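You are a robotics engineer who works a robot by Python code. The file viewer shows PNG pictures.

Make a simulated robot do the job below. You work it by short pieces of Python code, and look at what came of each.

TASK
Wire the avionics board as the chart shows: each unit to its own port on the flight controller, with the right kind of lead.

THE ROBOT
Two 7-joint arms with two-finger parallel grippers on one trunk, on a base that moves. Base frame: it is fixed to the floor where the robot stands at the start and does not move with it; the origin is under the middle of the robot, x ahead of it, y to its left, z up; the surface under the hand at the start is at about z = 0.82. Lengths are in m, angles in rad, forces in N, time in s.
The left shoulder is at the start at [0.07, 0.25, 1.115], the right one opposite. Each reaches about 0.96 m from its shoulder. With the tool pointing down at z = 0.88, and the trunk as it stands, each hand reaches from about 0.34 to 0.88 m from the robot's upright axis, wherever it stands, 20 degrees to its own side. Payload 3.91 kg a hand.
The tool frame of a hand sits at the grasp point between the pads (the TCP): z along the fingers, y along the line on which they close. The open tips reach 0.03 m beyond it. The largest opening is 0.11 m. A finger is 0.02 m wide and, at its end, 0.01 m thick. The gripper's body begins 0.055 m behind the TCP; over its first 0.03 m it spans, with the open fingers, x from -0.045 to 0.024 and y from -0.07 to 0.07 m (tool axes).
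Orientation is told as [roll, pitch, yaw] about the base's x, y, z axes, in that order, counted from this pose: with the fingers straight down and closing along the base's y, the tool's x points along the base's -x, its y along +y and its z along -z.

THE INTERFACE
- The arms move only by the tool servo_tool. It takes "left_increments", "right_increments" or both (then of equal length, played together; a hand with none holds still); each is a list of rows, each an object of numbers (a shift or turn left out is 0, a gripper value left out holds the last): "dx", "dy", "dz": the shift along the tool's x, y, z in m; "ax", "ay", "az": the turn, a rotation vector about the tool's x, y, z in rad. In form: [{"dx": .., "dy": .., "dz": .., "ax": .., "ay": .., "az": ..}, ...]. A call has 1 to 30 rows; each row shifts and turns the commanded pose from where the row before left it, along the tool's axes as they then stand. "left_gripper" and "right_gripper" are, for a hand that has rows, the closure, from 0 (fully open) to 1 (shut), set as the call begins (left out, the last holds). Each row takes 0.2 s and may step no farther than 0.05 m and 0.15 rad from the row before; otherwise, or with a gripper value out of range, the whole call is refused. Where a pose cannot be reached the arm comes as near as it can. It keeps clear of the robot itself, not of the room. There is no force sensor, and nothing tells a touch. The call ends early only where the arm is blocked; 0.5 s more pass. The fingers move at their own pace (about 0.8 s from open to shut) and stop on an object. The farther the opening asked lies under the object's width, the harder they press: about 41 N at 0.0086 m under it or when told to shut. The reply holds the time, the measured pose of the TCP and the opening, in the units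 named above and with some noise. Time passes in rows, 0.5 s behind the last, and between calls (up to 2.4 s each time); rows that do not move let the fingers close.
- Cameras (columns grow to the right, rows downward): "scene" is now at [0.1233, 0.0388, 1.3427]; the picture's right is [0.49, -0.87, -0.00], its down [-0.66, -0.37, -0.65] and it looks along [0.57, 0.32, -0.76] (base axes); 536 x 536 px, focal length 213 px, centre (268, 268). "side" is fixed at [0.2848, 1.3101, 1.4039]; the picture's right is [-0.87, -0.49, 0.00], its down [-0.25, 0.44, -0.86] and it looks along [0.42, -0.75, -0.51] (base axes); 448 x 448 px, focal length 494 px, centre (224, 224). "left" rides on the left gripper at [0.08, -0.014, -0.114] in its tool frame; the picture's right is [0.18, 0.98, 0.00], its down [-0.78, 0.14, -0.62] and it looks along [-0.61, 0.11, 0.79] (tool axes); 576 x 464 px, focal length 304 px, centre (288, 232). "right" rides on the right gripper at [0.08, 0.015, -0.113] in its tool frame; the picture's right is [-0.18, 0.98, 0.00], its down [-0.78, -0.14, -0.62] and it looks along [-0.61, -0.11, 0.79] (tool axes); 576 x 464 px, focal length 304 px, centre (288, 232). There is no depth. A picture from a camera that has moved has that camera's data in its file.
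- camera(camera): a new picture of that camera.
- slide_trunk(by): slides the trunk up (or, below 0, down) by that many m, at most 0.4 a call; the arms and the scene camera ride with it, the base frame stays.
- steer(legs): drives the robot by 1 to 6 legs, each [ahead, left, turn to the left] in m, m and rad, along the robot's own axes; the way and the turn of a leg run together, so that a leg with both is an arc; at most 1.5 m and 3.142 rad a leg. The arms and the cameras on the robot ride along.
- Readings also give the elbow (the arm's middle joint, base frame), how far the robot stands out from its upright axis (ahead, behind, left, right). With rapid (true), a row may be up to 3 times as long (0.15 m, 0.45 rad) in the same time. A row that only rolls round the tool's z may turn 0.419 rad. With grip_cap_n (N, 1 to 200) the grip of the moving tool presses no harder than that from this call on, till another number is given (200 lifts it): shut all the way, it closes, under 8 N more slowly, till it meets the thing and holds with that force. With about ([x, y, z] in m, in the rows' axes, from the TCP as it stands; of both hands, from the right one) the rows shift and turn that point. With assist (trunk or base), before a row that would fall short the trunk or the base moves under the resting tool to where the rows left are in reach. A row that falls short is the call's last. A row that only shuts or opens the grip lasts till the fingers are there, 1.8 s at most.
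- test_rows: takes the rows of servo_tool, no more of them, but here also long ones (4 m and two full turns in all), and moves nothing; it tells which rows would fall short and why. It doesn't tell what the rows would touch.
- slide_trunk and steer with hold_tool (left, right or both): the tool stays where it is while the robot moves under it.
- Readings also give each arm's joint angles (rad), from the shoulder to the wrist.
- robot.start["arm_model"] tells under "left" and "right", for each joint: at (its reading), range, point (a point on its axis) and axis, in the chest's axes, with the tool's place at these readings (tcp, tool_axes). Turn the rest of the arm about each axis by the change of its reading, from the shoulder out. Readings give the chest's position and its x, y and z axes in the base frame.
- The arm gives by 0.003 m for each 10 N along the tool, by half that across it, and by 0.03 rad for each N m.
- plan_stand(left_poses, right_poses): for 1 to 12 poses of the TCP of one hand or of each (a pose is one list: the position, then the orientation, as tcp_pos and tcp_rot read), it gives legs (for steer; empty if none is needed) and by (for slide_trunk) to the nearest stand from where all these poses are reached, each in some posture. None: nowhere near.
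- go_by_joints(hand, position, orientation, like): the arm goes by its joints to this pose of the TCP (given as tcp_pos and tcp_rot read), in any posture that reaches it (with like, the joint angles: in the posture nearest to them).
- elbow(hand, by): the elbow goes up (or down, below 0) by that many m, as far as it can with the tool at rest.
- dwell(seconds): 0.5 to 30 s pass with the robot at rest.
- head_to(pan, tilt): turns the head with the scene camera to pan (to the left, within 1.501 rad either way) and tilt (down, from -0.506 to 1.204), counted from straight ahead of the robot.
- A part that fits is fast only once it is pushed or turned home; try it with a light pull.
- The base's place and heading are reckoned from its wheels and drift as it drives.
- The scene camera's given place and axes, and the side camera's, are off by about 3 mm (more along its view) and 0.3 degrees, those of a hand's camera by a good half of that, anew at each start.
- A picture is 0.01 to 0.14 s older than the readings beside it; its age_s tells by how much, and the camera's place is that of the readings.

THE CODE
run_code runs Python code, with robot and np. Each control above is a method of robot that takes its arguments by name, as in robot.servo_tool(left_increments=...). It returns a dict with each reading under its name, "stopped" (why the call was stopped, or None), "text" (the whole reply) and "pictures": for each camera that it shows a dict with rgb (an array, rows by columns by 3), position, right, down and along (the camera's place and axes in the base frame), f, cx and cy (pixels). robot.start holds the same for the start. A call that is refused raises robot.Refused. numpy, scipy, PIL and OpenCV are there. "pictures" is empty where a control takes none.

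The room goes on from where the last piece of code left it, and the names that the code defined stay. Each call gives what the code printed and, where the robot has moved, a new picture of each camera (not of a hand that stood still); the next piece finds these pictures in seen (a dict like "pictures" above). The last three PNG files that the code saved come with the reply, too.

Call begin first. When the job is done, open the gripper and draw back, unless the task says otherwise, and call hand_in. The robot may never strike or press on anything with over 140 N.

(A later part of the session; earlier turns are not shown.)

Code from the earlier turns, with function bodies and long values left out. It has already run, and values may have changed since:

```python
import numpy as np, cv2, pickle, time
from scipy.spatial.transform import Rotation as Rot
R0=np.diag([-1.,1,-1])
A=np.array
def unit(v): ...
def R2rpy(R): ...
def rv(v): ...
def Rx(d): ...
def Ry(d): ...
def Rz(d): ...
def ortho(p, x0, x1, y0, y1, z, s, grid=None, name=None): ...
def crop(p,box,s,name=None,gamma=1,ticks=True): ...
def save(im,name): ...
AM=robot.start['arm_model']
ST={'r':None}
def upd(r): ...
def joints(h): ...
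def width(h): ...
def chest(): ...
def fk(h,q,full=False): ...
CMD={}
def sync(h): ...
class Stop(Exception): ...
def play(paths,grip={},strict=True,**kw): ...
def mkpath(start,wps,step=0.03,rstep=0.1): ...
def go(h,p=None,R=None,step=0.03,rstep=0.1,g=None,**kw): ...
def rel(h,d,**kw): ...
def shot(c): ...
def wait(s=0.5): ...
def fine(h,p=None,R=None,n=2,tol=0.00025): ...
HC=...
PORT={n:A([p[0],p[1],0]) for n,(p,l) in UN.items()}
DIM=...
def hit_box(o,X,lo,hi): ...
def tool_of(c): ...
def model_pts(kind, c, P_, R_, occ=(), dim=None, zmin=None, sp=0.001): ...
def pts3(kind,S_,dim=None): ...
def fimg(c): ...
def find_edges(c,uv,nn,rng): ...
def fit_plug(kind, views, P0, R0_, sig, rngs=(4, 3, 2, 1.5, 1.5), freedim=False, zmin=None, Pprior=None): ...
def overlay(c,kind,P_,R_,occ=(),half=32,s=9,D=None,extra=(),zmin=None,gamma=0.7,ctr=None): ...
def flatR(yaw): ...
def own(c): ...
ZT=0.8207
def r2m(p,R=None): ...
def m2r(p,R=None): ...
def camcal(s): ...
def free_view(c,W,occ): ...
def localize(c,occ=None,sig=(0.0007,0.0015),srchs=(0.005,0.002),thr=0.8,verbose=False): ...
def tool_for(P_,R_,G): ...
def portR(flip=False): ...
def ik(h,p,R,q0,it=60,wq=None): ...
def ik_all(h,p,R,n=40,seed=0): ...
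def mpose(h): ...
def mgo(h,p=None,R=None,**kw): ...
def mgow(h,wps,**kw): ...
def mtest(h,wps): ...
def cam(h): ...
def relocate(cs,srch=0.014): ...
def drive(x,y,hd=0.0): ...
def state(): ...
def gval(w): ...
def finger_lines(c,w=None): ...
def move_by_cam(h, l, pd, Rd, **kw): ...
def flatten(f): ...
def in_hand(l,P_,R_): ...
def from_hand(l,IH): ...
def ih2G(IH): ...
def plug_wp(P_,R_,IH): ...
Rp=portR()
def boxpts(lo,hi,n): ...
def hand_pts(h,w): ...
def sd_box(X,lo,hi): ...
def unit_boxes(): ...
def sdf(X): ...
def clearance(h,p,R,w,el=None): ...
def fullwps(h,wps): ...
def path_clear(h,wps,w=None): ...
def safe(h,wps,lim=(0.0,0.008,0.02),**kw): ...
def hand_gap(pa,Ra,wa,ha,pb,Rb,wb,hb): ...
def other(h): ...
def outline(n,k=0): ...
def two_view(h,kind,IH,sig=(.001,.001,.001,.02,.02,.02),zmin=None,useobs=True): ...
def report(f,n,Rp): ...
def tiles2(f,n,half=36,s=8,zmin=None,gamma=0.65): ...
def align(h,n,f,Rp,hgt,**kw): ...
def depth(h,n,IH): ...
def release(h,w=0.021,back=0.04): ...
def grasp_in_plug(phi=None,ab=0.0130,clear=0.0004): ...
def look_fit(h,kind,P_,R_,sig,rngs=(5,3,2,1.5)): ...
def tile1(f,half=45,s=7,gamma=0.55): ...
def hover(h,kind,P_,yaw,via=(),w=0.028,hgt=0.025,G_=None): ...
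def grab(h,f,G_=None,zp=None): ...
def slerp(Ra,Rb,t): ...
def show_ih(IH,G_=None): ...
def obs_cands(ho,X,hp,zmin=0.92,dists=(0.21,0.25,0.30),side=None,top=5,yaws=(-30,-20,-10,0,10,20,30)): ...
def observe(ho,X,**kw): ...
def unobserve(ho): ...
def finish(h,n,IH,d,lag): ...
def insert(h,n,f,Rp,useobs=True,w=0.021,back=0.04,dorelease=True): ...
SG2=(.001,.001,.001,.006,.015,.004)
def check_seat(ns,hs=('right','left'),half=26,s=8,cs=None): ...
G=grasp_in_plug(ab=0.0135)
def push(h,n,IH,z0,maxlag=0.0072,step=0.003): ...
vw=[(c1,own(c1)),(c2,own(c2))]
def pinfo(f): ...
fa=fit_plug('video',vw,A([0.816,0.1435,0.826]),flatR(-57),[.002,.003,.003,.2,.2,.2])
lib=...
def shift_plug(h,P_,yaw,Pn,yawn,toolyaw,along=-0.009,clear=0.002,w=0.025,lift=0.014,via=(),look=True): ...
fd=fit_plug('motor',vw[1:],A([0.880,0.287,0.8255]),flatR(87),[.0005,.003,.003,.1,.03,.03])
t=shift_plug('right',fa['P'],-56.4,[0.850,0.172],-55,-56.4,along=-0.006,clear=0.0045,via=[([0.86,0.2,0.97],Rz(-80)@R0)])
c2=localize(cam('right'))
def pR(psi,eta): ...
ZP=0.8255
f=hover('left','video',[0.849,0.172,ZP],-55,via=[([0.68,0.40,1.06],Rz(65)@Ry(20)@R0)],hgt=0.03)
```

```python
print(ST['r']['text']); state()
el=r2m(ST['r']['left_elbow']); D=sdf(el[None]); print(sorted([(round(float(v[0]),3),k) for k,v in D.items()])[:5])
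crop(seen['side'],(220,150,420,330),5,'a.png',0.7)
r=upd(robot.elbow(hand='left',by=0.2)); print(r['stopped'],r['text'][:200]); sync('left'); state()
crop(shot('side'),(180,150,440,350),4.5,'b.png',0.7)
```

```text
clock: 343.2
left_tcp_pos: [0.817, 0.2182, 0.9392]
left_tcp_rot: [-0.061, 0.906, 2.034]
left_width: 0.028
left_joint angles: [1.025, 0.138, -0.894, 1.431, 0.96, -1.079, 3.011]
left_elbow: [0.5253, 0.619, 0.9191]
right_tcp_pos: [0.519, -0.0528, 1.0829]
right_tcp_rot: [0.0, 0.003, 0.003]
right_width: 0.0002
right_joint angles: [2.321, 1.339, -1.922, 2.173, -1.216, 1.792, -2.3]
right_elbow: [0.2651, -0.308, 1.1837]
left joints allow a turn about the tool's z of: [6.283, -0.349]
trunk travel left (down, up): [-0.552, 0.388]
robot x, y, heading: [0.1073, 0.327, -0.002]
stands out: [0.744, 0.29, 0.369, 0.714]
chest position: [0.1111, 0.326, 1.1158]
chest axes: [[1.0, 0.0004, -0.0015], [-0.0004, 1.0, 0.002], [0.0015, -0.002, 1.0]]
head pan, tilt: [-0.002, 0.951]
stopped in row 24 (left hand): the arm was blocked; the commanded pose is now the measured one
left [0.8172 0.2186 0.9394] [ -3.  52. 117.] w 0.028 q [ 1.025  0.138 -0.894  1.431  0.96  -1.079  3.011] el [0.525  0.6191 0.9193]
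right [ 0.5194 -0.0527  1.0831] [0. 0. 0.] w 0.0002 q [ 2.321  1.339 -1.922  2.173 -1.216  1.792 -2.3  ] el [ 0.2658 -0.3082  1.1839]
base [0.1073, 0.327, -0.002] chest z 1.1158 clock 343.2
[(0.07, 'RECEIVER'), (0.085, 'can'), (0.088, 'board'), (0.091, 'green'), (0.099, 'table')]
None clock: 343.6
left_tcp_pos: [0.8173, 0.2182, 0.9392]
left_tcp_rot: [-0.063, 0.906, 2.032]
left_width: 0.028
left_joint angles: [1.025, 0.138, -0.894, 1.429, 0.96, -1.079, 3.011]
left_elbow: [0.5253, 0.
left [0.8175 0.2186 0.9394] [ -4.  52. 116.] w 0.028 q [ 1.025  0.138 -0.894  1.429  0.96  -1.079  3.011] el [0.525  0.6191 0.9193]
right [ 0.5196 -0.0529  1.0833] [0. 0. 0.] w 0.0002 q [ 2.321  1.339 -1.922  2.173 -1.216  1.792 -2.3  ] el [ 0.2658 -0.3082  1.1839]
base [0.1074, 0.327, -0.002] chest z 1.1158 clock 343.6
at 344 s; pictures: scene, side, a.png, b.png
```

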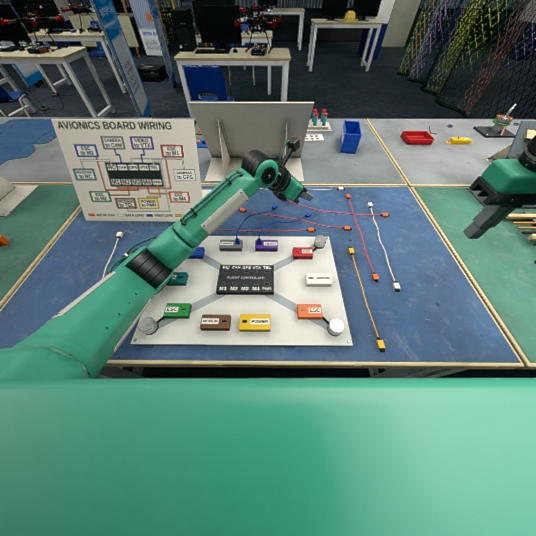

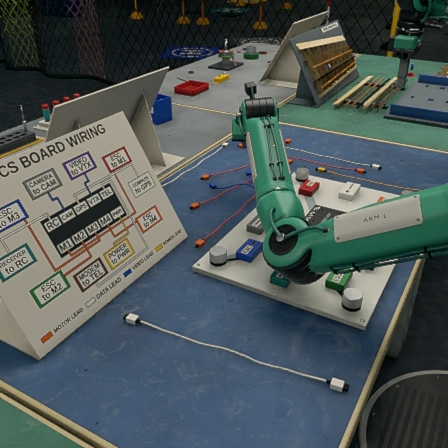

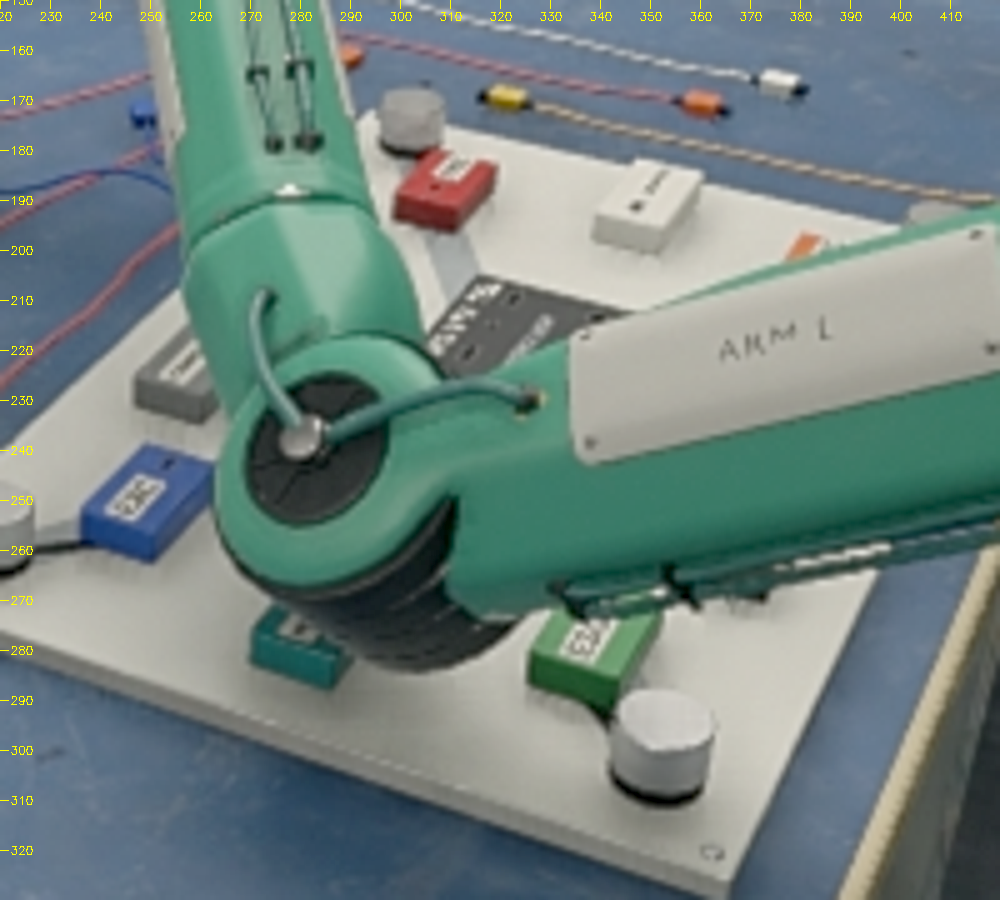

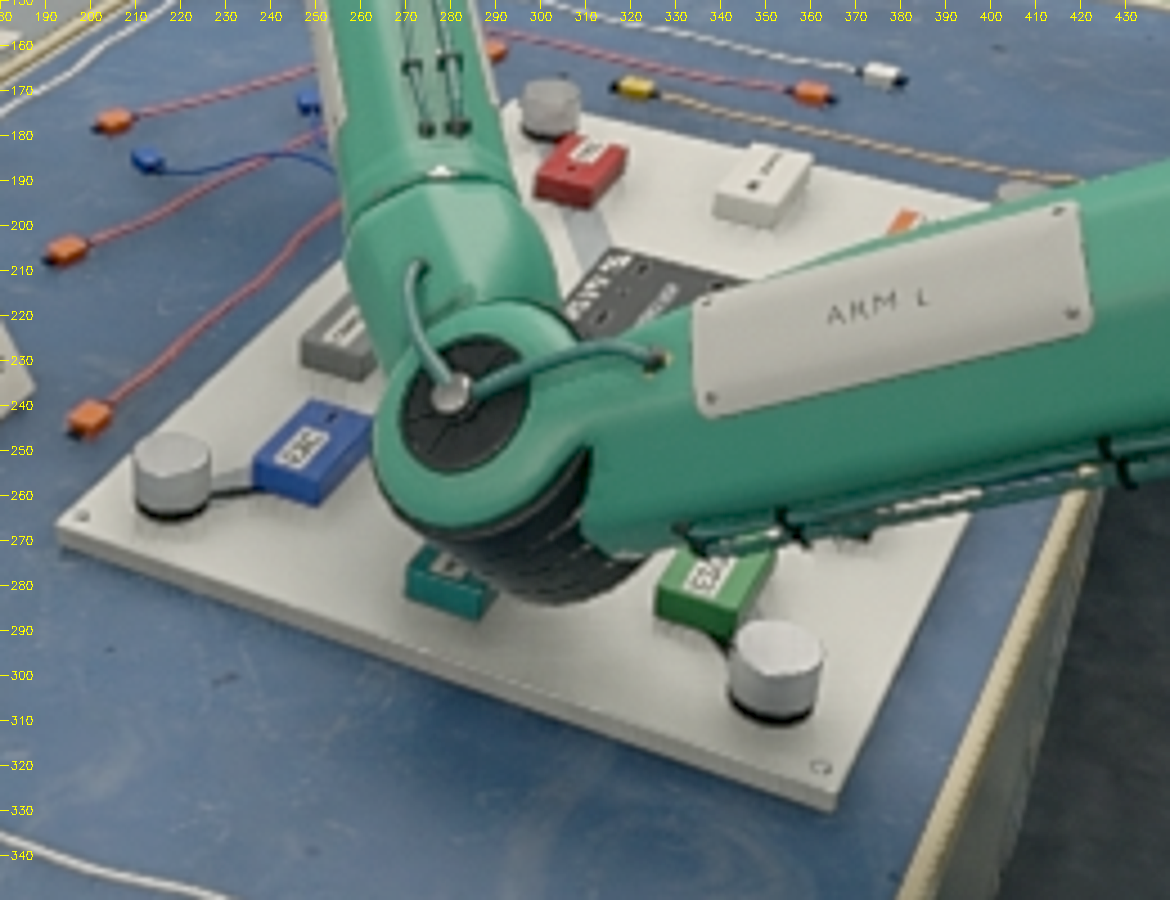

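```python
r=upd(robot.slide_trunk(by=0.10)); sync('left'); sync('right'); state()
p,R=CMD['left']
for k in range(3):
    p,R=CMD['left']; go('left',p,R@rv([0,0,0.35])); print(joints('left'),ST['r']['left_elbow'])
r=upd(robot.elbow(hand='left',by=0.2)); sync('left'); state()
crop(shot('side'),(180,150,440,350),4.5,'b.png',0.7)
```

```text
left [0.8181 0.2181 1.0392] [ -3.  52. 116.] w 0.028 q [ 1.028  0.138 -0.894  1.436  0.96  -1.082  3.014] el [0.5262 0.6175 1.0198]
right [ 0.5205 -0.0521  1.1828] [0. 0. 0.] w 0.0002 q [ 2.327  1.339 -1.92   2.171 -1.211  1.798 -2.3  ] el [ 0.2646 -0.3068  1.2857]
base [0.1074, 0.327, -0.002] chest z 1.2155 clock 345.4
[ 1.028  0.148 -0.901  1.438  0.965 -1.077  2.663] [0.5265, 0.6223, 1.0213]
[ 1.065  0.175 -0.96   1.438  1.002 -1.038  2.342] [0.5355, 0.6312, 1.0346]
[ 1.1    0.197 -1.016  1.438  1.042 -1.     2.019] [0.5348, 0.6414, 1.0474]
left [0.818  0.2216 1.0395] [-49.  21.  48.] w 0.028 q [ 1.653  0.276 -1.847  1.44   1.475 -0.429  2.297] el [0.5683 0.6669 1.2437]
right [ 0.5191 -0.0526  1.1817] [-0.  0.  0.] w 0.0002 q [ 2.335  1.342 -1.937  2.178 -1.216  1.789 -2.3  ] el [ 0.2643 -0.3068  1.2868]
base [0.1075, 0.327, -0.002] chest z 1.2159 clock 351.3
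at 351 s; pictures: scene, right, left, side, b.png
```

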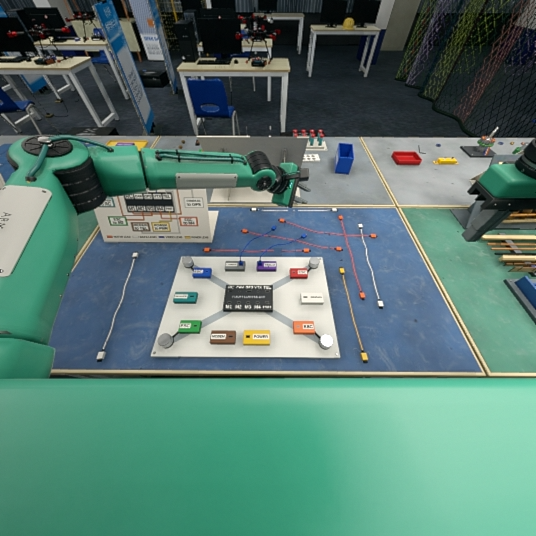

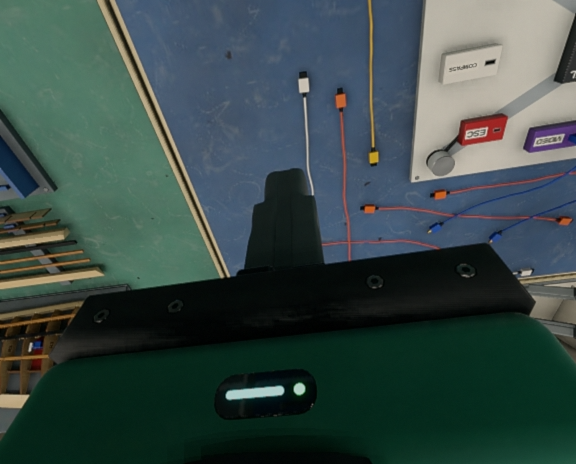

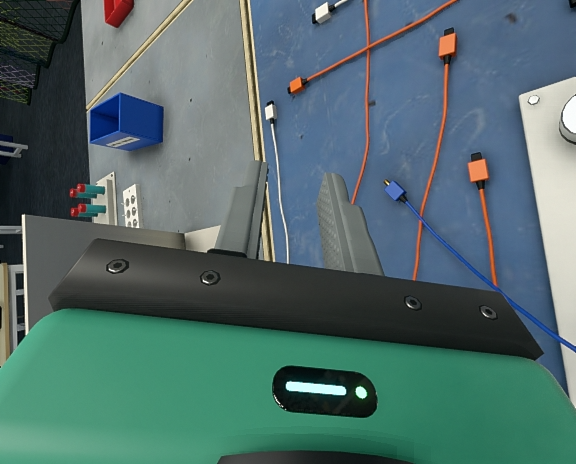

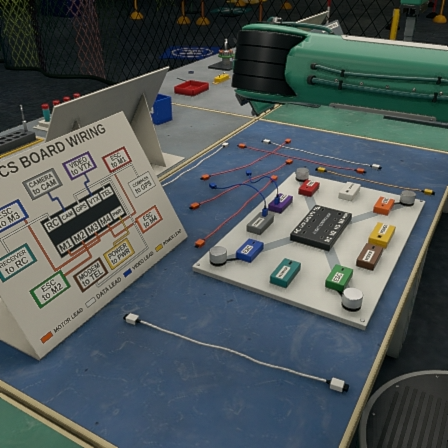

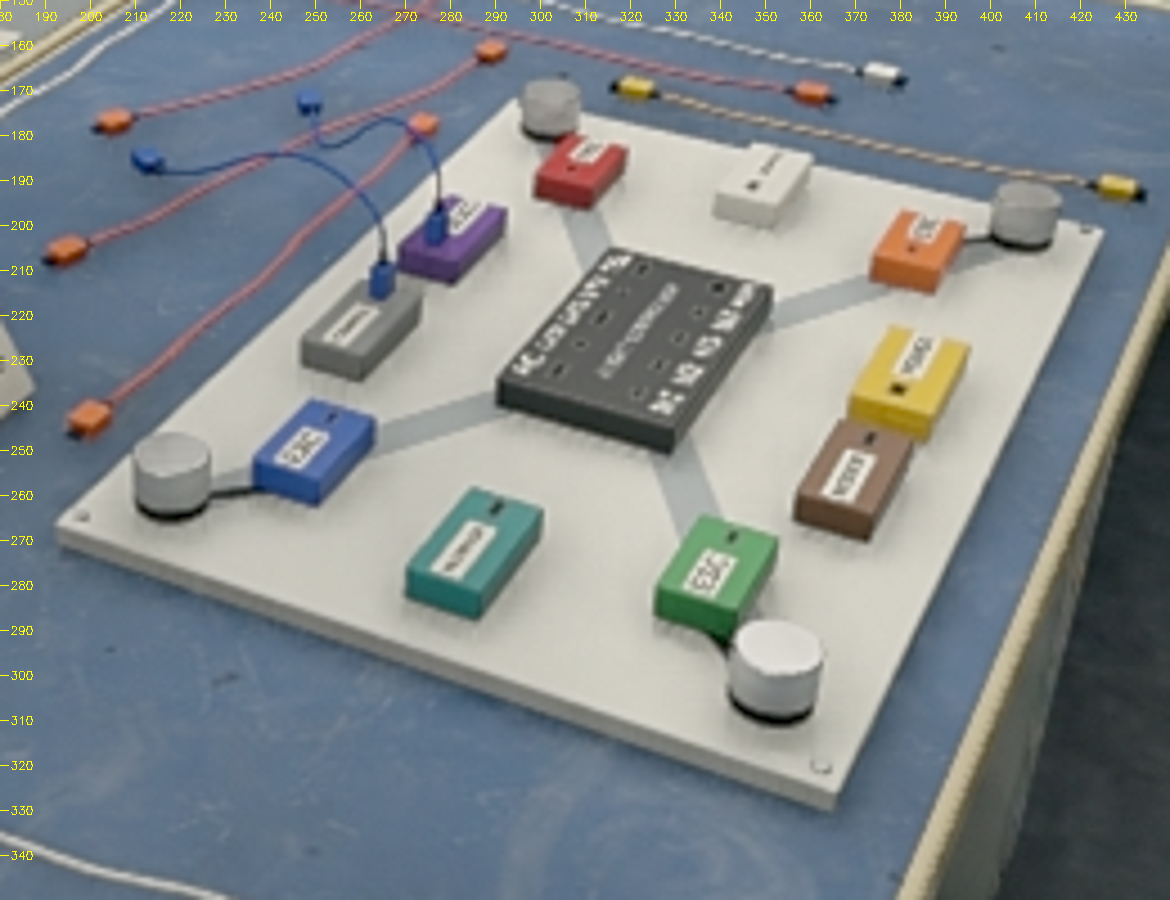

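```python
lib=r'''
def rod(a,t):
    K=A([[0,-a[2],a[1]],[a[2],0,-a[0]],[-a[1],a[0],0]]); return np.eye(3)+np.sin(t)*K+(1-np.cos(t))*K@K
def cr(a,b): return A([a[1]*b[2]-a[2]*b[1],a[2]*b[0]-a[0]*b[2],a[0]*b[1]-a[1]*b[0]])
def pk1(a,u,v):
    u=u-a*(a@u); v=v-a*(a@v); return np.arctan2(a@cr(u,v),u@v)
def dec3(a1,a2,a3,R):
    q=R@a3; d=a1@a2; al=(d*(a2@a3)-a1@q)/(d*d-1); be=(d*(a1@q)-a2@a3)/(d*d-1); x=cr(a1,a2); g2=max((1-al*al-be*be-2*al*be*d)/(x@x),0); out=[]
    for sg in(1,-1):
        c=al*a1+be*a2+sg*np.sqrt(g2)*x; t2=pk1(a2,a3,c); t1=pk1(a1,c,q); R3=rod(a2,-t2)@rod(a1,-t1)@R; out.append(A([t1,t2,pk1(a3,a2,R3@a2)]))
    return out
KM={}
for h_ in('left','right'):
    m=AM[h_]; ax=[unit(a) for a in m['axis']]; pt=A(m['point']); Tq=Rot.from_matrix(A(m['tool_axes']).T).as_matrix()
    q4=np.linspace(0.035,2.513,200); Wq=A([pt[3]+rod(ax[3],t-m['at'][3])@(pt[5]-pt[3]) for t in q4]); dist=np.linalg.norm(Wq-pt[1],axis=1); k=dist.argmax()
    KM[h_]=dict(ax=ax,pt=pt,T=Tq,wt=Tq.T@(pt[5]-A(m['tcp'])),q4=q4[k:][::-1],dist=dist[k:][::-1],at=A(m['at']),rg=A(m['range']))
def wrap(a): return (a+np.pi)%(2*np.pi)-np.pi
def mchest():
    c_,Rc=chest(); return r2m(c_,Rc)
def chest_at(x,y,z,hd=0): return A([x+0.003,y,z]),Rz(hd)
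def sw_axes(h,n):
    up=unit(A([0,0,1.])-n*n[2]); out=cr(n,up)*(1 if h=='right' else -1); return up,out
def aik(h,p,R,sw,fam,ch):
    # sw: swivel, deg (0 = elbow out sideways, 90 = straight up); fam: sign of joint 6
    K=KM[h]; p=ch[1].T@(p-ch[0]); R=ch[1].T@R; S_=K['pt'][1]; W=p+R@K['wt']-S_; d=np.linalg.norm(W)
    if d>K['dist'][-1] or d<K['dist'][0]: return None
    q4=np.interp(d,K['dist'],K['q4']); R4=rod(K['ax'][3],q4-K['at'][3]); W0=K['pt'][3]+R4@(K['pt'][5]-K['pt'][3])-S_; E0=K['pt'][3]-S_
    n0=W0/np.linalg.norm(W0); e0=unit(E0-n0*(n0@E0)); n=W/d; up,out=sw_axes(h,n); e=up*np.sin(np.radians(sw))+out*np.cos(np.radians(sw))
    Rs=np.stack([n,e,cr(n,e)],1)@np.stack([n0,e0,cr(n0,e0)]); mid=K['rg'].mean(1)
    sh=[wrap(t+K['at'][:3]-mid[:3])+mid[:3] for t in dec3(*K['ax'][:3],Rs)]; sh=max(sh,key=lambda q:np.minimum(q-K['rg'][:3,0],K['rg'][:3,1]-q).min())
    wr=[wrap(t+K['at'][4:]) for t in dec3(*K['ax'][4:],(Rs@R4).T@R@K['T'].T)]; wr=max(wr,key=lambda q:q[1]*fam)
    return np.r_[sh,q4,wr],ch[0]+ch[1]@(S_+Rs@E0)
def swivel(h):
    P_,Rt,pts,axs=fk(h,joints(h),True); n=unit(pts[5]-pts[1]); e=pts[3]-pts[1]; up,out=sw_axes(h,n); return np.degrees(np.arctan2(e@up,e@out))
def track(h,path,sw,fam,ch,q0=None):
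    Q=[];E=[]; rg=KM[h]['rg']; q=q0
    for p,R in path:
        s=aik(h,p,R,sw,fam,ch)
        if s is None: return None
        qq=s[0]
        if q is not None: qq[4:]=q[4:]+wrap(qq[4:]-q[4:])
        q=qq; Q.append(qq); E.append(s[1])
    Q=A(Q); M=np.minimum(Q-rg[:,0],rg[:,1]-Q).min(0)
    return dict(Q=Q,E=A(E),m=M.min(),j=int(M.argmin())+1,q6=np.abs(Q[:,5]).min(),ez=A(E)[:,2].min())
def options(h,wps,ch,sws=(0,15,30,45,60),show=True):
    path=[wps[0]]+mkpath(wps[0],wps[1:],0.03,0.12); out=[]
    for fam in(1,-1):
        for sw in sws:
            t=track(h,path,sw,fam,ch)
            if t is not None: out.append((round(t['m'],2),t['j'],fam,sw,round(t['q6'],2),round(t['ez'],3),t))
    out.sort(key=lambda o:-o[0])
    if show:
        for o in out[:3]: print('  ',h,'margin %.2f j%d fam %d sw %d |q6|min %.2f elbow z %.3f'%o[:6],np.round(o[6]['Q'][0],2),np.round(o[6]['Q'][-1],2))
        if not out: print('  ',h,'out of reach')
    return out
def arm_clear(h,p,R,el,ch):
    S_=ch[0]+ch[1]@KM[h]['pt'][1]; W=p-R[:,2]*0.19; t=np.linspace(0,1,8)[:,None]
    X=np.r_[W+(el-W)*t,el+(S_-el)*t[1:5]]; r_=np.r_[0.05+0.035*t[:,0],[0.085]*4]; D=sdf(X); k=min(D,key=lambda k:(D[k]-r_).min()); return round(float((D[k]-r_).min()),3),k
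EZMIN=1.03
def set_swivel(h,sw):
    p,R=mpose(h); s=aik(h,p,R,sw,np.sign(joints(h)[5]),mchest()); dz=s[1][2]-r2m(ST['r'][h+'_elbow'])[2]
    if abs(dz)>0.012: upd(robot.elbow(hand=h,by=float(dz)))
def safe(h,wps,lim=(0.0,0.008,0.02),step=0.03,rstep=0.1,g=None,mmin=0.12,chunk=6,hold=None,**kw):
    t=mtest(h,wps)
    if 'every row' not in t: raise Stop(t)
    w=width(h) if g is None else max(width(h),(1-g)*0.11); W=fullwps(h,wps); ch=mchest()
    dense=mkpath(r2m(*CMD[h]),W,0.012,0.08); q=joints(h); sw=swivel(h); fam=np.sign(q[5]); rg=KM[h]['rg']; m0=np.minimum(q-rg[:,0],rg[:,1]-q).min()
    tr=None
    for s_ in ([sw] if hold is None else [hold])+sorted(range(0,80,10),key=lambda s:abs(s-sw)):
        c_=track(h,dense,s_,fam,ch,q)
        if c_ is not None and c_['m']>min(mmin,m0-0.03) and c_['ez']>EZMIN: tr=c_; break
    if tr is None:
        c_=track(h,dense,sw,fam,ch,q); raise Stop('joint plan: '+('out of reach' if c_ is None else 'margin %.2f j%d ez %.3f'%(c_['m'],c_['j'],c_['ez'])))
    b={}
    for (p,R),el in zip(dense,tr['E']):
        cl=clearance(h,p,R,w); cl['arm']=min(cl['arm'],arm_clear(h,p,R,el,ch))
        for k,v in cl.items():
            if k not in b or v[0]<b[k][0]: b[k]=v
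    if b['finger'][0]<lim[0] or b['body'][0]<lim[1] or b['arm'][0]<lim[2]: raise Stop(str(b))
    if abs(s_-sw)>8: set_swivel(h,s_)
    path=[m2r(p,R) for p,R in mkpath(r2m(*CMD[h]),W,step,rstep)]
    for i in range(0,len(path),chunk):
        r=play({h:path[i:i+chunk]},{} if g is None else {h:g},**kw)
        el=r2m(r[h+'_elbow']); ac=arm_clear(h,*mpose(h),el,mchest())
        if i+chunk<len(path) and (swivel(h)<s_-15 or (hold is not None and abs(swivel(h)-s_)>12)): set_swivel(h,s_); el=r2m(ST['r'][h+'_elbow'])
        if el[2]<EZMIN-0.02 or ac[0]<0.012: raise Stop('elbow watch %s %s'%(el,ac))
    return r
def hand_pts(h,w):
    yc=HC[h][0][1]
    F=np.r_[boxpts([-.01,w/2,-.055],[.01,w/2+.011,.03],(2,2,6)),boxpts([-.01,-w/2-.011,-.055],[.01,-w/2,.03],(2,2,6))]
    yw=max(0.065,w/2+0.015)
    B=np.r_[boxpts([-.028,-yw,-.106],[.024,yw,-.055],(3,7,3)),boxpts([-.045,-.017,-.097],[-.028,.017,-.058],(2,2,2)),boxpts([.07,yc-.016,-.142],[.106,yc+.016,-.106],(2,2,2))]
    return F,B
'''
exec(lib); open('lib14.py','w').write(lib)
for h in('left','right'):
    print(swivel(h),aik(h,*mpose(h),swivel(h),np.sign(joints(h)[5]),mchest()),joints(h),r2m(ST['r'][h+'_elbow']))
def orbit(anc,lst): return [(A([anc[0]+r_*np.cos(np.radians(b)),anc[1]+r_*np.sin(np.radians(b)),z]),pR(psi,eta)) for b,r_,z,psi,eta in lst]
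PA=[(A([0.849,0.172,ZP]),flatR(-55))]+orbit(PORT['VIDEO'],[(-49,0.225,0.87,-55,8),(-75,0.17,0.91,-80,35),(-120,0.13,0.92,-125,60),(-160,0.11,0.90,-165,85)])+[(PORT['VTX']+[0,0,0.02],Rp),(PORT['VTX'],Rp)]
WA=[tool_for(P_,R_,G) for P_,R_ in PA]
for bx,by,bz in [(0.11,0.33,1.215),(0.11,0.2,1.215),(0.11,0.45,1.215),(0.11,0.55,1.215),(0.11,0.33,1.3),(0.11,0.55,1.3)]:
    print(bx,by,bz)
    for h in('left','right'): options(h,WA,chest_at(bx,by,bz))
```

```text
14.302419251455484 (array([ 1.6498,  0.2743, -1.8477,  1.427 ,  1.5007, -0.4289,  2.2684]), array([0.568 , 0.6662, 1.2429])) [ 1.653  0.276 -1.847  1.44   1.475 -0.429  2.297] [0.5683 0.6669 1.2437]
-3.864012197027573 (array([ 2.3042,  1.3362, -1.9107,  2.1693, -1.2185,  1.7933, -2.3011]), array([ 0.267 , -0.3088,  1.2849])) [ 2.335  1.342 -1.937  2.178 -1.216  1.789 -2.3  ] [ 0.2643 -0.3068  1.2868]
0.11 0.33 1.215
   left margin 0.30 j4 fam 1 sw 15 |q6|min 0.17 elbow z 1.124 [ 1.36  0.11 -1.97  1.14 -2.2   0.17  0.66] [ 1.53  0.28 -2.09  2.19 -2.49  1.46 -1.01]
   left margin 0.27 j6 fam 1 sw 0 |q6|min 0.30 elbow z 1.079 [ 1.22  0.15 -1.73  1.14 -2.08  0.3   0.32] [ 1.31  0.37 -1.89  2.19 -2.59  1.6  -1.21]
   left margin -0.08 j3 fam 1 sw 60 |q6|min 0.05 elbow z 1.231 [ 1.65 -0.16 -2.65  1.14  2.08  0.27 -2.95] [ 2.01 -0.18 -2.54  2.19 -2.37  0.98 -0.44]
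   right margin 0.28 j4 fam -1 sw 15 |q6|min 1.12 elbow z 1.125 [ 1.36  0.13 -1.97  1.16  0.72 -1.64 -0.92] [ 1.53  0.12 -2.06  2.08  0.74 -1.48  2.17]
   right margin 0.28 j4 fam -1 sw 30 |q6|min 0.90 elbow z 1.168 [ 1.48  0.06 -2.21  1.16  0.94 -1.53 -0.82] [ 1.71  0.01 -2.22  2.08  0.83 -1.31  2.34]
   right margin 0.21 j6 fam -1 sw 0 |q6|min 1.34 elbow z 1.079 [ 1.22  0.17 -1.73  1.16  0.49 -1.72 -1.04] [ 1.33  0.21 -1.88  2.08  0.62 -1.63  1.99]
0.11 0.2 1.215
   left margin 0.13 j4 fam 1 sw 0 |q6|min 0.29 elbow z 1.078 [ 1.19  0.43 -1.67  1.33 -1.83  0.29 -0.02] [ 1.21  0.8  -1.82  2.35 -2.72  1.47 -1.43]
   left margin 0.13 j4 fam 1 sw 15 |q6|min 0.13 elbow z 1.130 [ 1.36  0.4  -1.95  1.33 -1.84  0.13  0.19] [ 1.5   0.7  -2.14  2.35 -2.68  1.36 -1.2 ]
   left margin -0.17 j3 fam 1 sw 60 |q6|min 0.13 elbow z 1.252 [ 1.7   0.09 -2.67  1.33  1.87  0.37 -2.9 ] [ 1.99  0.16 -2.73  2.35 -2.71  1.02 -0.48]
   right margin 0.20 j6 fam -1 sw 0 |q6|min 1.37 elbow z 1.080 [ 1.22 -0.17 -1.78  0.8   0.56 -1.7  -1.05] [ 1.34 -0.12 -1.86  1.77  0.73 -1.62  2.  ]
   right margin 0.20 j2 fam -1 sw 15 |q6|min 1.16 elbow z 1.111 [ 1.32 -0.2  -2.    0.8   0.81 -1.63 -0.97] [ 1.52 -0.19 -2.01  1.77  0.88 -1.46  2.15]
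   right margin 0.12 j2 fam -1 sw 30 |q6|min 0.94 elbow z 1.141 [ 1.4  -0.25 -2.22  0.8   1.05 -1.55 -0.91] [ 1.69 -0.28 -2.14  1.77  1.01 -1.29  2.27]
0.11 0.45 1.215
   left margin 0.18 j2 fam 1 sw 0 |q6|min 0.28 elbow z 1.080 [ 1.22 -0.16 -1.77  0.81 -1.95  0.28  0.25] [ 1.33  0.05 -1.87  1.94 -2.47  1.62 -1.14]
   left margin 0.15 j2 fam 1 sw 15 |q6|min 0.18 elbow z 1.112 [ 1.32 -0.19 -2.    0.81 -1.85  0.18  0.4 ] [ 1.53 -0.03 -2.03  1.94 -2.34  1.47 -0.98]
   left margin 0.10 j2 fam 1 sw 30 |q6|min 0.08 elbow z 1.142 [ 1.41 -0.24 -2.22  0.81 -1.83  0.08  0.62] [ 1.71 -0.14 -2.18  1.94 -2.23  1.3  -0.83]
   right margin 0.13 j4 fam -1 sw 0 |q6|min 1.28 elbow z 1.078 [ 1.19  0.43 -1.67  1.32  0.41 -1.65 -1.11] [ 1.28  0.57 -1.88  2.28  0.49 -1.56  1.86]
   right margin 0.13 j4 fam -1 sw 15 |q6|min 1.06 elbow z 1.130 [ 1.36  0.39 -1.95  1.32  0.62 -1.57 -0.96] [ 1.52  0.47 -2.12  2.28  0.56 -1.44  2.07]
   right margin 0.13 j4 fam -1 sw 30 |q6|min 0.84 elbow z 1.178 [ 1.5   0.32 -2.21  1.32  0.81 -1.46 -0.84] [ 1.72  0.33 -2.33  2.28  0.61 -1.3   2.28]
0.11 0.55 1.215
   left out of reach
   right margin 0.09 j4 fam -1 sw 0 |q6|min 1.19 elbow z 1.078 [ 1.15  0.61 -1.6   1.38  0.34 -1.55 -1.19] [ 1.16  0.91 -1.76  2.38  0.4  -1.42  1.64]
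   right margin 0.09 j4 fam -1 sw 15 |q6|min 0.98 elbow z 1.131 [ 1.34  0.59 -1.91  1.38  0.53 -1.47 -1.04] [ 1.49  0.82 -2.14  2.38  0.43 -1.32  1.87]
   right margin 0.04 j3 fam -1 sw 30 |q6|min 0.76 elbow z 1.181 [ 1.51  0.51 -2.21  1.38  0.71 -1.37 -0.9 ] [ 1.73  0.67 -2.42  2.38  0.44 -1.22  2.11]
0.11 0.33 1.3
   left margin 0.21 j5 fam 1 sw 15 |q6|min 0.05 elbow z 1.155 [ 1.22  0.03 -2.01  0.93 -2.01  0.05  0.42] [ 1.39  0.24 -2.2   2.05 -2.65  1.39 -0.97]
   left margin 0.12 j5 fam 1 sw 0 |q6|min 0.16 elbow z 1.120 [ 1.11  0.07 -1.77  0.93 -1.84  0.16  0.02] [ 1.19  0.35 -1.99  2.05 -2.74  1.49 -1.18]
   left margin -0.14 j3 fam 1 sw 60 |q6|min 0.09 elbow z 1.236 [ 1.45 -0.2  -2.71  0.93  1.94  0.31 -2.82] [ 1.8  -0.25 -2.66  2.05 -2.5   1.01 -0.35]
   right margin 0.38 j4 fam -1 sw 15 |q6|min 1.05 elbow z 1.155 [ 1.22  0.05 -2.01  0.94  0.66 -1.51 -0.9 ] [ 1.4   0.09 -2.18  1.95  0.59 -1.41  2.22]
   right margin 0.32 j6 fam -1 sw 0 |q6|min 1.25 elbow z 1.120 [ 1.11  0.08 -1.77  0.94  0.44 -1.58 -1.01] [ 1.21  0.19 -2.    1.95  0.48 -1.52  2.02]
   right margin 0.22 j3 fam -1 sw 30 |q6|min 0.84 elbow z 1.188 [ 1.31 -0.01 -2.25  0.94  0.89 -1.43 -0.82] [ 1.56 -0.05 -2.34  1.95  0.68 -1.27  2.4 ]
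0.11 0.55 1.3
   left out of reach
   right margin 0.22 j4 fam -1 sw 0 |q6|min 1.09 elbow z 1.119 [ 1.03  0.53 -1.6   1.19  0.27 -1.43 -1.13] [ 1.    0.87 -1.8   2.22  0.21 -1.32  1.67]
   right margin 0.22 j4 fam -1 sw 15 |q6|min 0.92 elbow z 1.163 [ 1.19  0.5  -1.9   1.19  0.46 -1.37 -0.99] [ 1.3   0.78 -2.16  2.22  0.25 -1.26  1.92]
   right margin 0.10 j3 fam -1 sw 30 |q6|min 0.73 elbow z 1.204 [ 1.33  0.44 -2.19  1.19  0.64 -1.29 -0.86] [ 1.52  0.63 -2.44  2.22  0.26 -1.2   2.17]
at 351 s; pictures: none, as the robot has not moved
```

```python
lib=r'''
def jump(h,p,R,sw,fam,q7near=None):
    q,el=aik(h,A(p,float),R,sw,fam,mchest()); ch=mchest(); q0=joints(h); worst={}; gp=9
    for t in np.linspace(0,1,25):
        P_,Rt,pts,_=fk(h,q0+(q-q0)*t,True); pp=ch[0]+ch[1]@P_; RR=ch[1]@Rt
        cl=clearance(h,pp,RR,width(h)); cl['arm']=min(cl['arm'],arm_clear(h,pp,RR,ch[0]+ch[1]@pts[3],ch))
        gp=min(gp,hand_gap(pp,RR,width(h),h,*mpose(other(h)),width(other(h)),other(h)))
        for k,v in cl.items():
            if k not in worst or v[0]<worst[k][0]: worst[k]=v
    print(' jump',np.round(q0,2),'->',np.round(q,2),worst,round(gp,3))
    if min(v[0] for v in worst.values())<0.08 or gp<0.08: raise Stop('jump too near')
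    pr,Rr=m2r(A(p,float),R)
    r=upd(robot.go_by_joints(hand=h,position=[float(v) for v in pr],orientation=[float(v) for v in R2rpy(Rr)],like=[float(v) for v in q])); sync(h)
    print(' ',r['stopped'],joints(h),round(swivel(h)))
    if r['stopped']: raise Stop(r['stopped'])
'''
exec(lib); open('lib15.py','w').write(lib)
safe('left',[([0.68,0.45,1.10],Rz(20)@Rx(-25)@R0),([0.52,0.68,1.12],R0)],g=1); state()
jump('right',[0.74,0.08,1.13],WA[0][1],15,-1); state()
```

```text
left [0.5216 0.6784 1.122 ] [0. 0. 0.] w 0.0002 q [ 2.135  1.316 -1.888  2.257  1.82  -1.663  0.929] el [0.2839 0.9622 1.2744]
right [ 0.5203 -0.0523  1.1825] [-0.  0.  0.] w 0.0002 q [ 2.335  1.34  -1.937  2.171 -1.216  1.791 -2.306] el [ 0.2667 -0.3041  1.2848]
base [0.1075, 0.327, -0.002] chest z 1.217 clock 358.1
 jump [ 2.34  1.34 -1.94  2.17 -1.22  1.79 -2.31] -> [ 1.85  0.59 -1.86  1.87  0.96 -1.94 -1.03] {'finger': (0.2426, 'can'), 'body': (0.2644, 'can'), 'arm': (0.2892, 'chart')} 0.366
  None [ 1.841  0.604 -1.84   1.887  0.953 -1.951 -1.037] 14
left [0.5206 0.6794 1.1222] [-0.  0.  0.] w 0.0002 q [ 2.138  1.316 -1.885  2.258  1.826 -1.667  0.93 ] el [0.28   0.961  1.2762]
right [0.7398 0.0798 1.1305] [  0.  55. 125.] w 0.0002 q [ 1.841  0.604 -1.84   1.887  0.953 -1.951 -1.037] el [ 0.5104 -0.1327  1.2978]
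base [0.1075, 0.327, -0.002] chest z 1.2154 clock 363.9
at 364 s; pictures: scene, right, left, side
```

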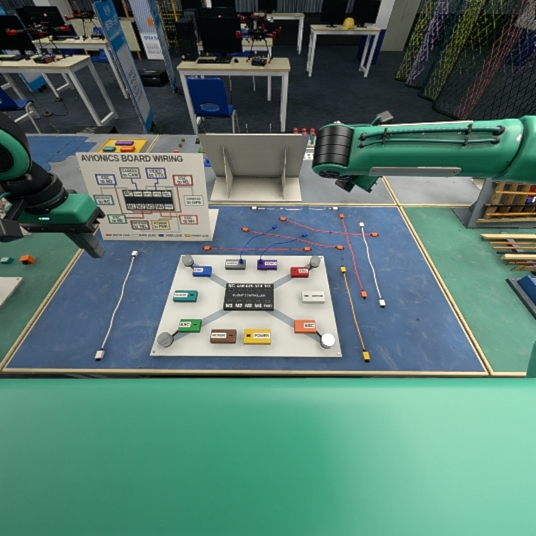

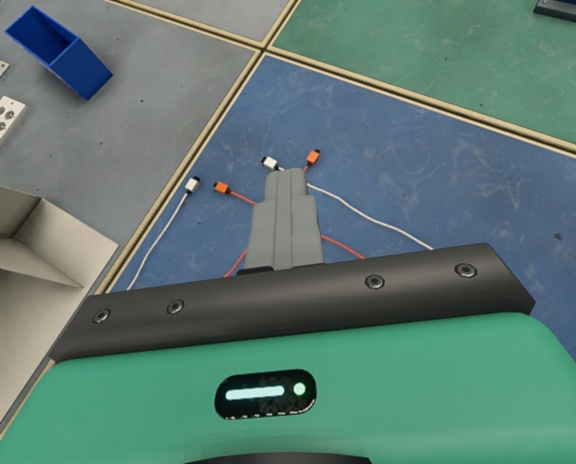

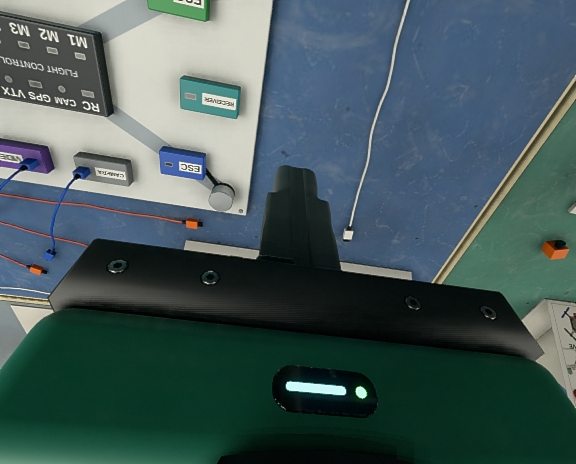

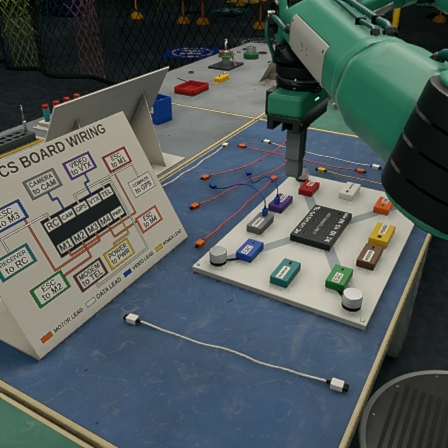

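```python
f=hover('right','video',[0.849,0.172,ZP],-55,hgt=0.02); save(tile1(f,60,7),'a.png'); state(); print(swivel('right'))
```

```text
loc (0, 0, array([0., 0., 0.])) P [0.8487 0.1746 0.8252] yaw -50.7 pitch 0.1 roll -1.8 [0.68] [83]
left [0.5206 0.6797 1.1222] [-0.  0.  0.] w 0.0002 q [ 2.176  1.312 -1.922  2.258  1.834 -1.662  0.93 ] el [0.2827 0.9592 1.2756]
right [0.8307 0.1988 0.8645] [  1.  55. 126.] w 0.0283 q [ 1.484  0.108 -2.121  1.213  0.885 -1.6   -0.855] el [0.5762 0.0529 1.1682]
base [0.1075, 0.327, -0.002] chest z 1.2137 clock 369.5
25.12733528086921
at 369 s; pictures: scene, right, side, a.png
```

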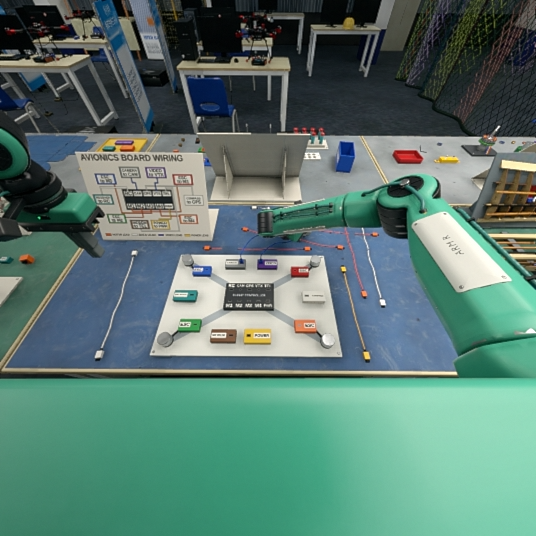

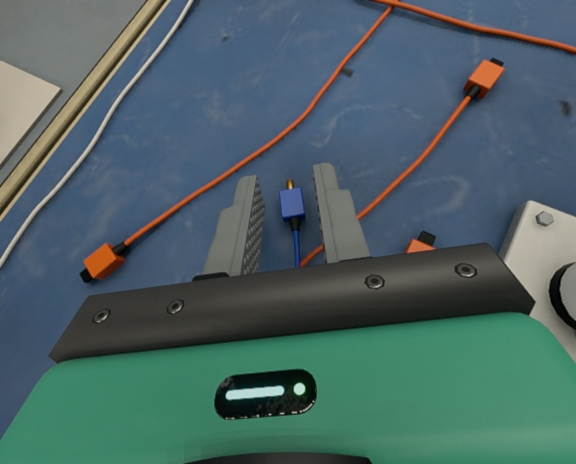

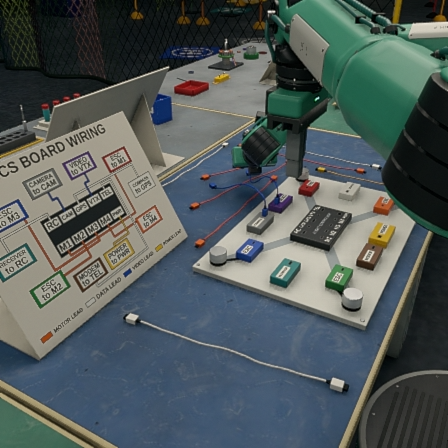

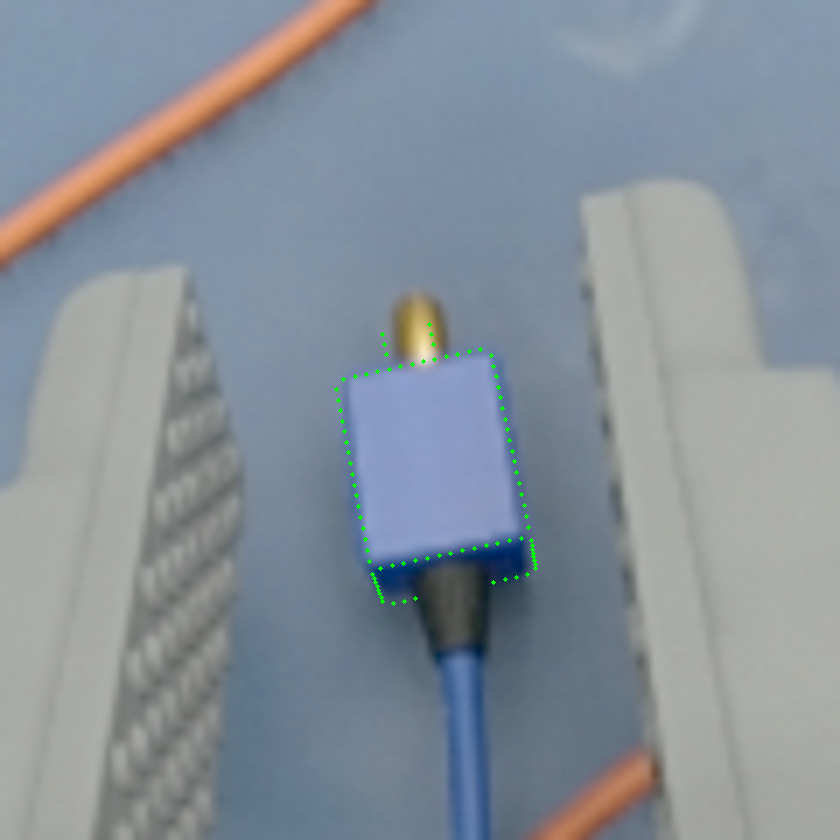

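```python
src=open('lib4.py').read(); i=src.index('def model_pts'); j=src.index('def pts3')
exec(src[i:j].replace("out.append((2,sg*side,z,0.5))","out.append((2,sg*side,z,0.1 if abs(R_[2,2])<0.5 else 0.5))"))
f=look_fit('right','video',f['P'],flatR(-54),[.0003,.002,.002,.02,.02,.06][:3]+[.06,.01,.01])
f,IH=grab('right',f)
wps=[plug_wp(P_,R_,IH) for P_,R_ in PA[1:-1]]
safe('right',wps,step=0.015,rstep=0.08); wait(); state()
f=two_view('right','video',IH,useobs=False,sig=(.0003,.001,.001,.006,.015,.004)); report(f,'VTX',Rp); IH1=f['IH']; save(tiles2(f,'VTX',44,8),'b.png')
crop(shot('side'),(180,120,380,290),5,'c.png',0.7)
```

```text
loc (0, 0, array([0., 0., 0.])) P [0.8487 0.1746 0.825 ] yaw -51.2 pitch 0.0 roll 0.1 [0.63] [73]
 loc (0, 0, array([0., 0., 0.])) P [0.8484 0.175  0.8255] yaw -49.3 pitch -0.0 roll -0.3 [0.74] [70]
 at grasp off mm [ 1.55 -1.37  0.52]
 again [ 0.02 -0.62 -0.22]
 width 0.0126
 loc (0, 0, array([0., 0., 0.])) P [0.8477 0.1755 0.8255] yaw -50.6 pitch -0.7 roll 0.1 [0.5] [49]
  plug off nominal grip (u,w,a) mm [-0.56  0.52  1.09] turn deg [-0.13 -0.47  0.14]
left [0.5206 0.6797 1.1222] [-0.  0.  0.] w 0.0002 q [ 2.135  1.316 -1.892  2.26   1.819 -1.66   0.934] el [0.282  0.9595 1.2787]
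right [0.5544 0.3576 0.9033] [ -0. -34.   0.] w 0.0131 q [ 1.653  0.089 -2.108  2.114  0.827 -1.412  2.232] el [0.5798 0.0617 1.242 ]
base [0.1075, 0.327, -0.002] chest z 1.218 clock 388.6
 loc [(16, 0.05, array([ 0.27, -0.17,  0.03,  0.5 ,  0.39, -2.5 ]))] rms [0.49] n [54]
 front-port mm [-1.5   0.35 20.16] tip [-1.58  0.33 12.67] tilt deg [-0.11  0.59  0.3 ]
  plug off nominal grip (u,w,a) mm [-0.54  0.19  0.69] turn deg [-0.16 -0.33  0.16]
at 389 s; pictures: scene, right, side, a.png, b.png, c.png
```

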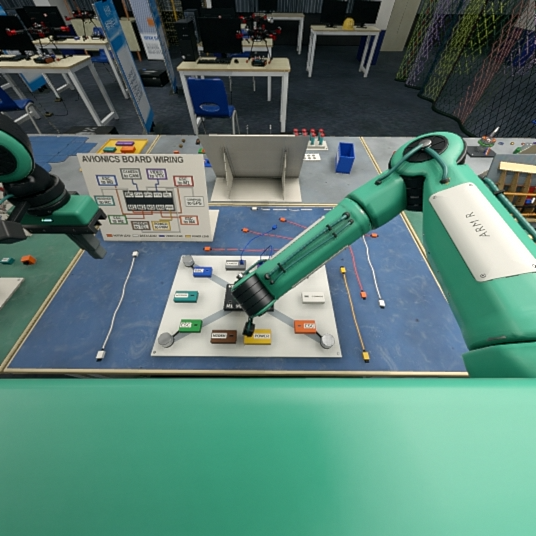

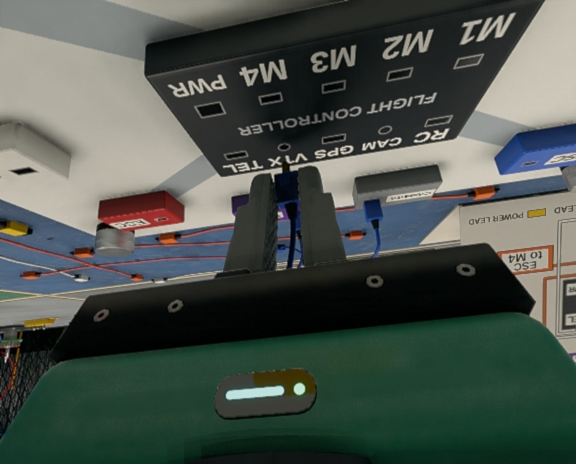

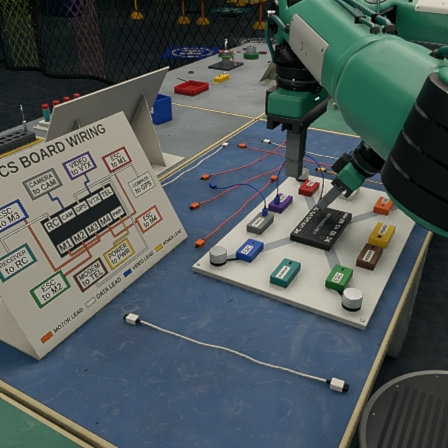

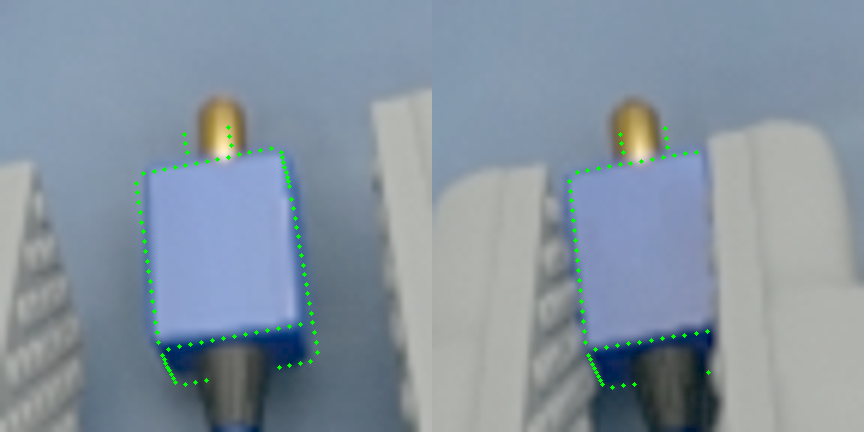

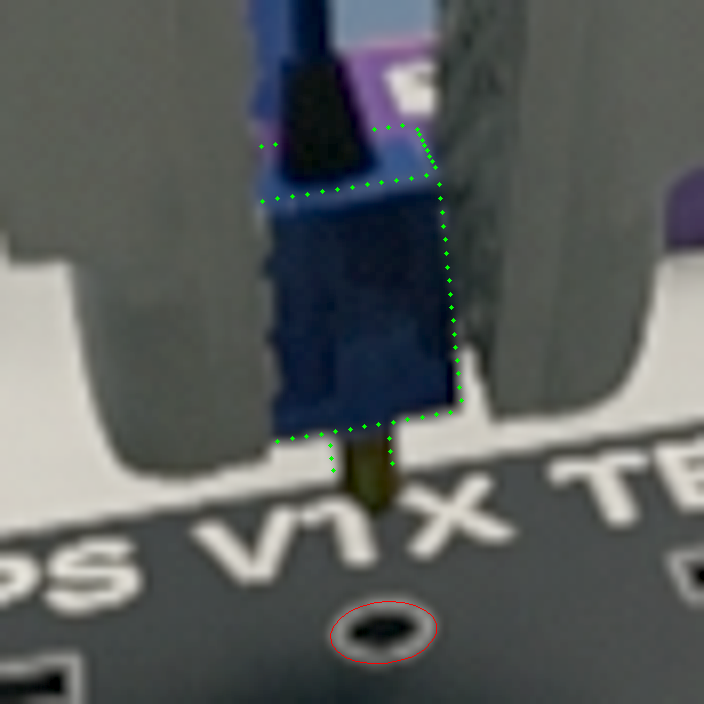

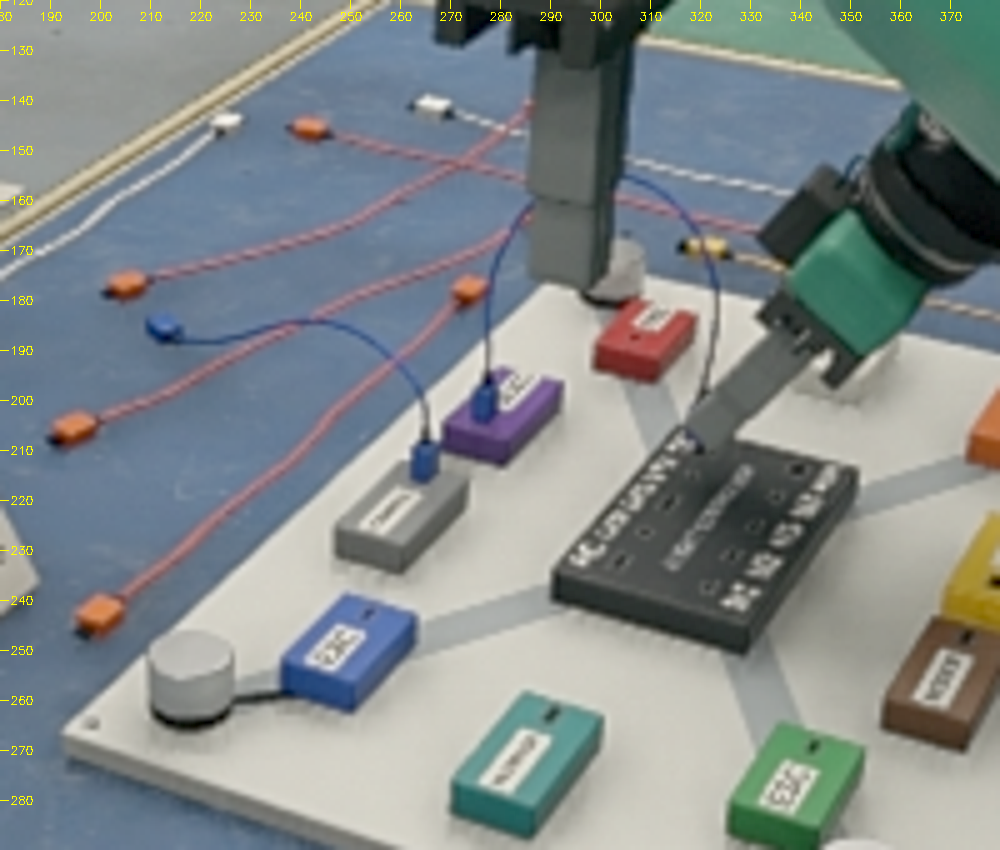

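```python
s_=src[i:j].replace("out.append((2,sg*side,z,0.5))","out.append((2,sg*side,z,0.1 if abs(R_[2,2])<0.5 else 1.6))").replace("out.append((bi,ei,t,1.0 if sil else 0.5))","out.append((bi,ei,t,(1.6 if bi==1 else 1.0) if sil else 0.5))")
exec(s_); DIM['video']=A([0.0039,0.0039,0.0078])
print(observe('left',PORT['VTX'],zmin=0.91))
f=two_view('right','video',IH1,sig=SG2); report(f,'VTX',Rp); save(tiles2(f,'VTX',44,8),'b.png')
```

```text
observer [0.6305 0.4115 0.9347] (0.21, 39, 2, -10, 70)
True
 loc [(17, 0.04, array([ 0.26, -0.32,  0.07,  0.59,  0.34, -2.33])), (9, 0.03, array([ 0.4 ,  0.72,  0.18,  0.8 ,  0.14, -0.  ]))] rms [0.51, 0.57] n [35, 26]
 front-port mm [-1.86 -0.24 20.3 ] tip [-2.   -0.28 12.8 ] tilt deg [-0.28  1.09  0.37]
  plug off nominal grip (u,w,a) mm [-0.19 -0.18  0.61] turn deg [0.01 0.16 0.11]
at 395 s; pictures: scene, left, side, b.png
```

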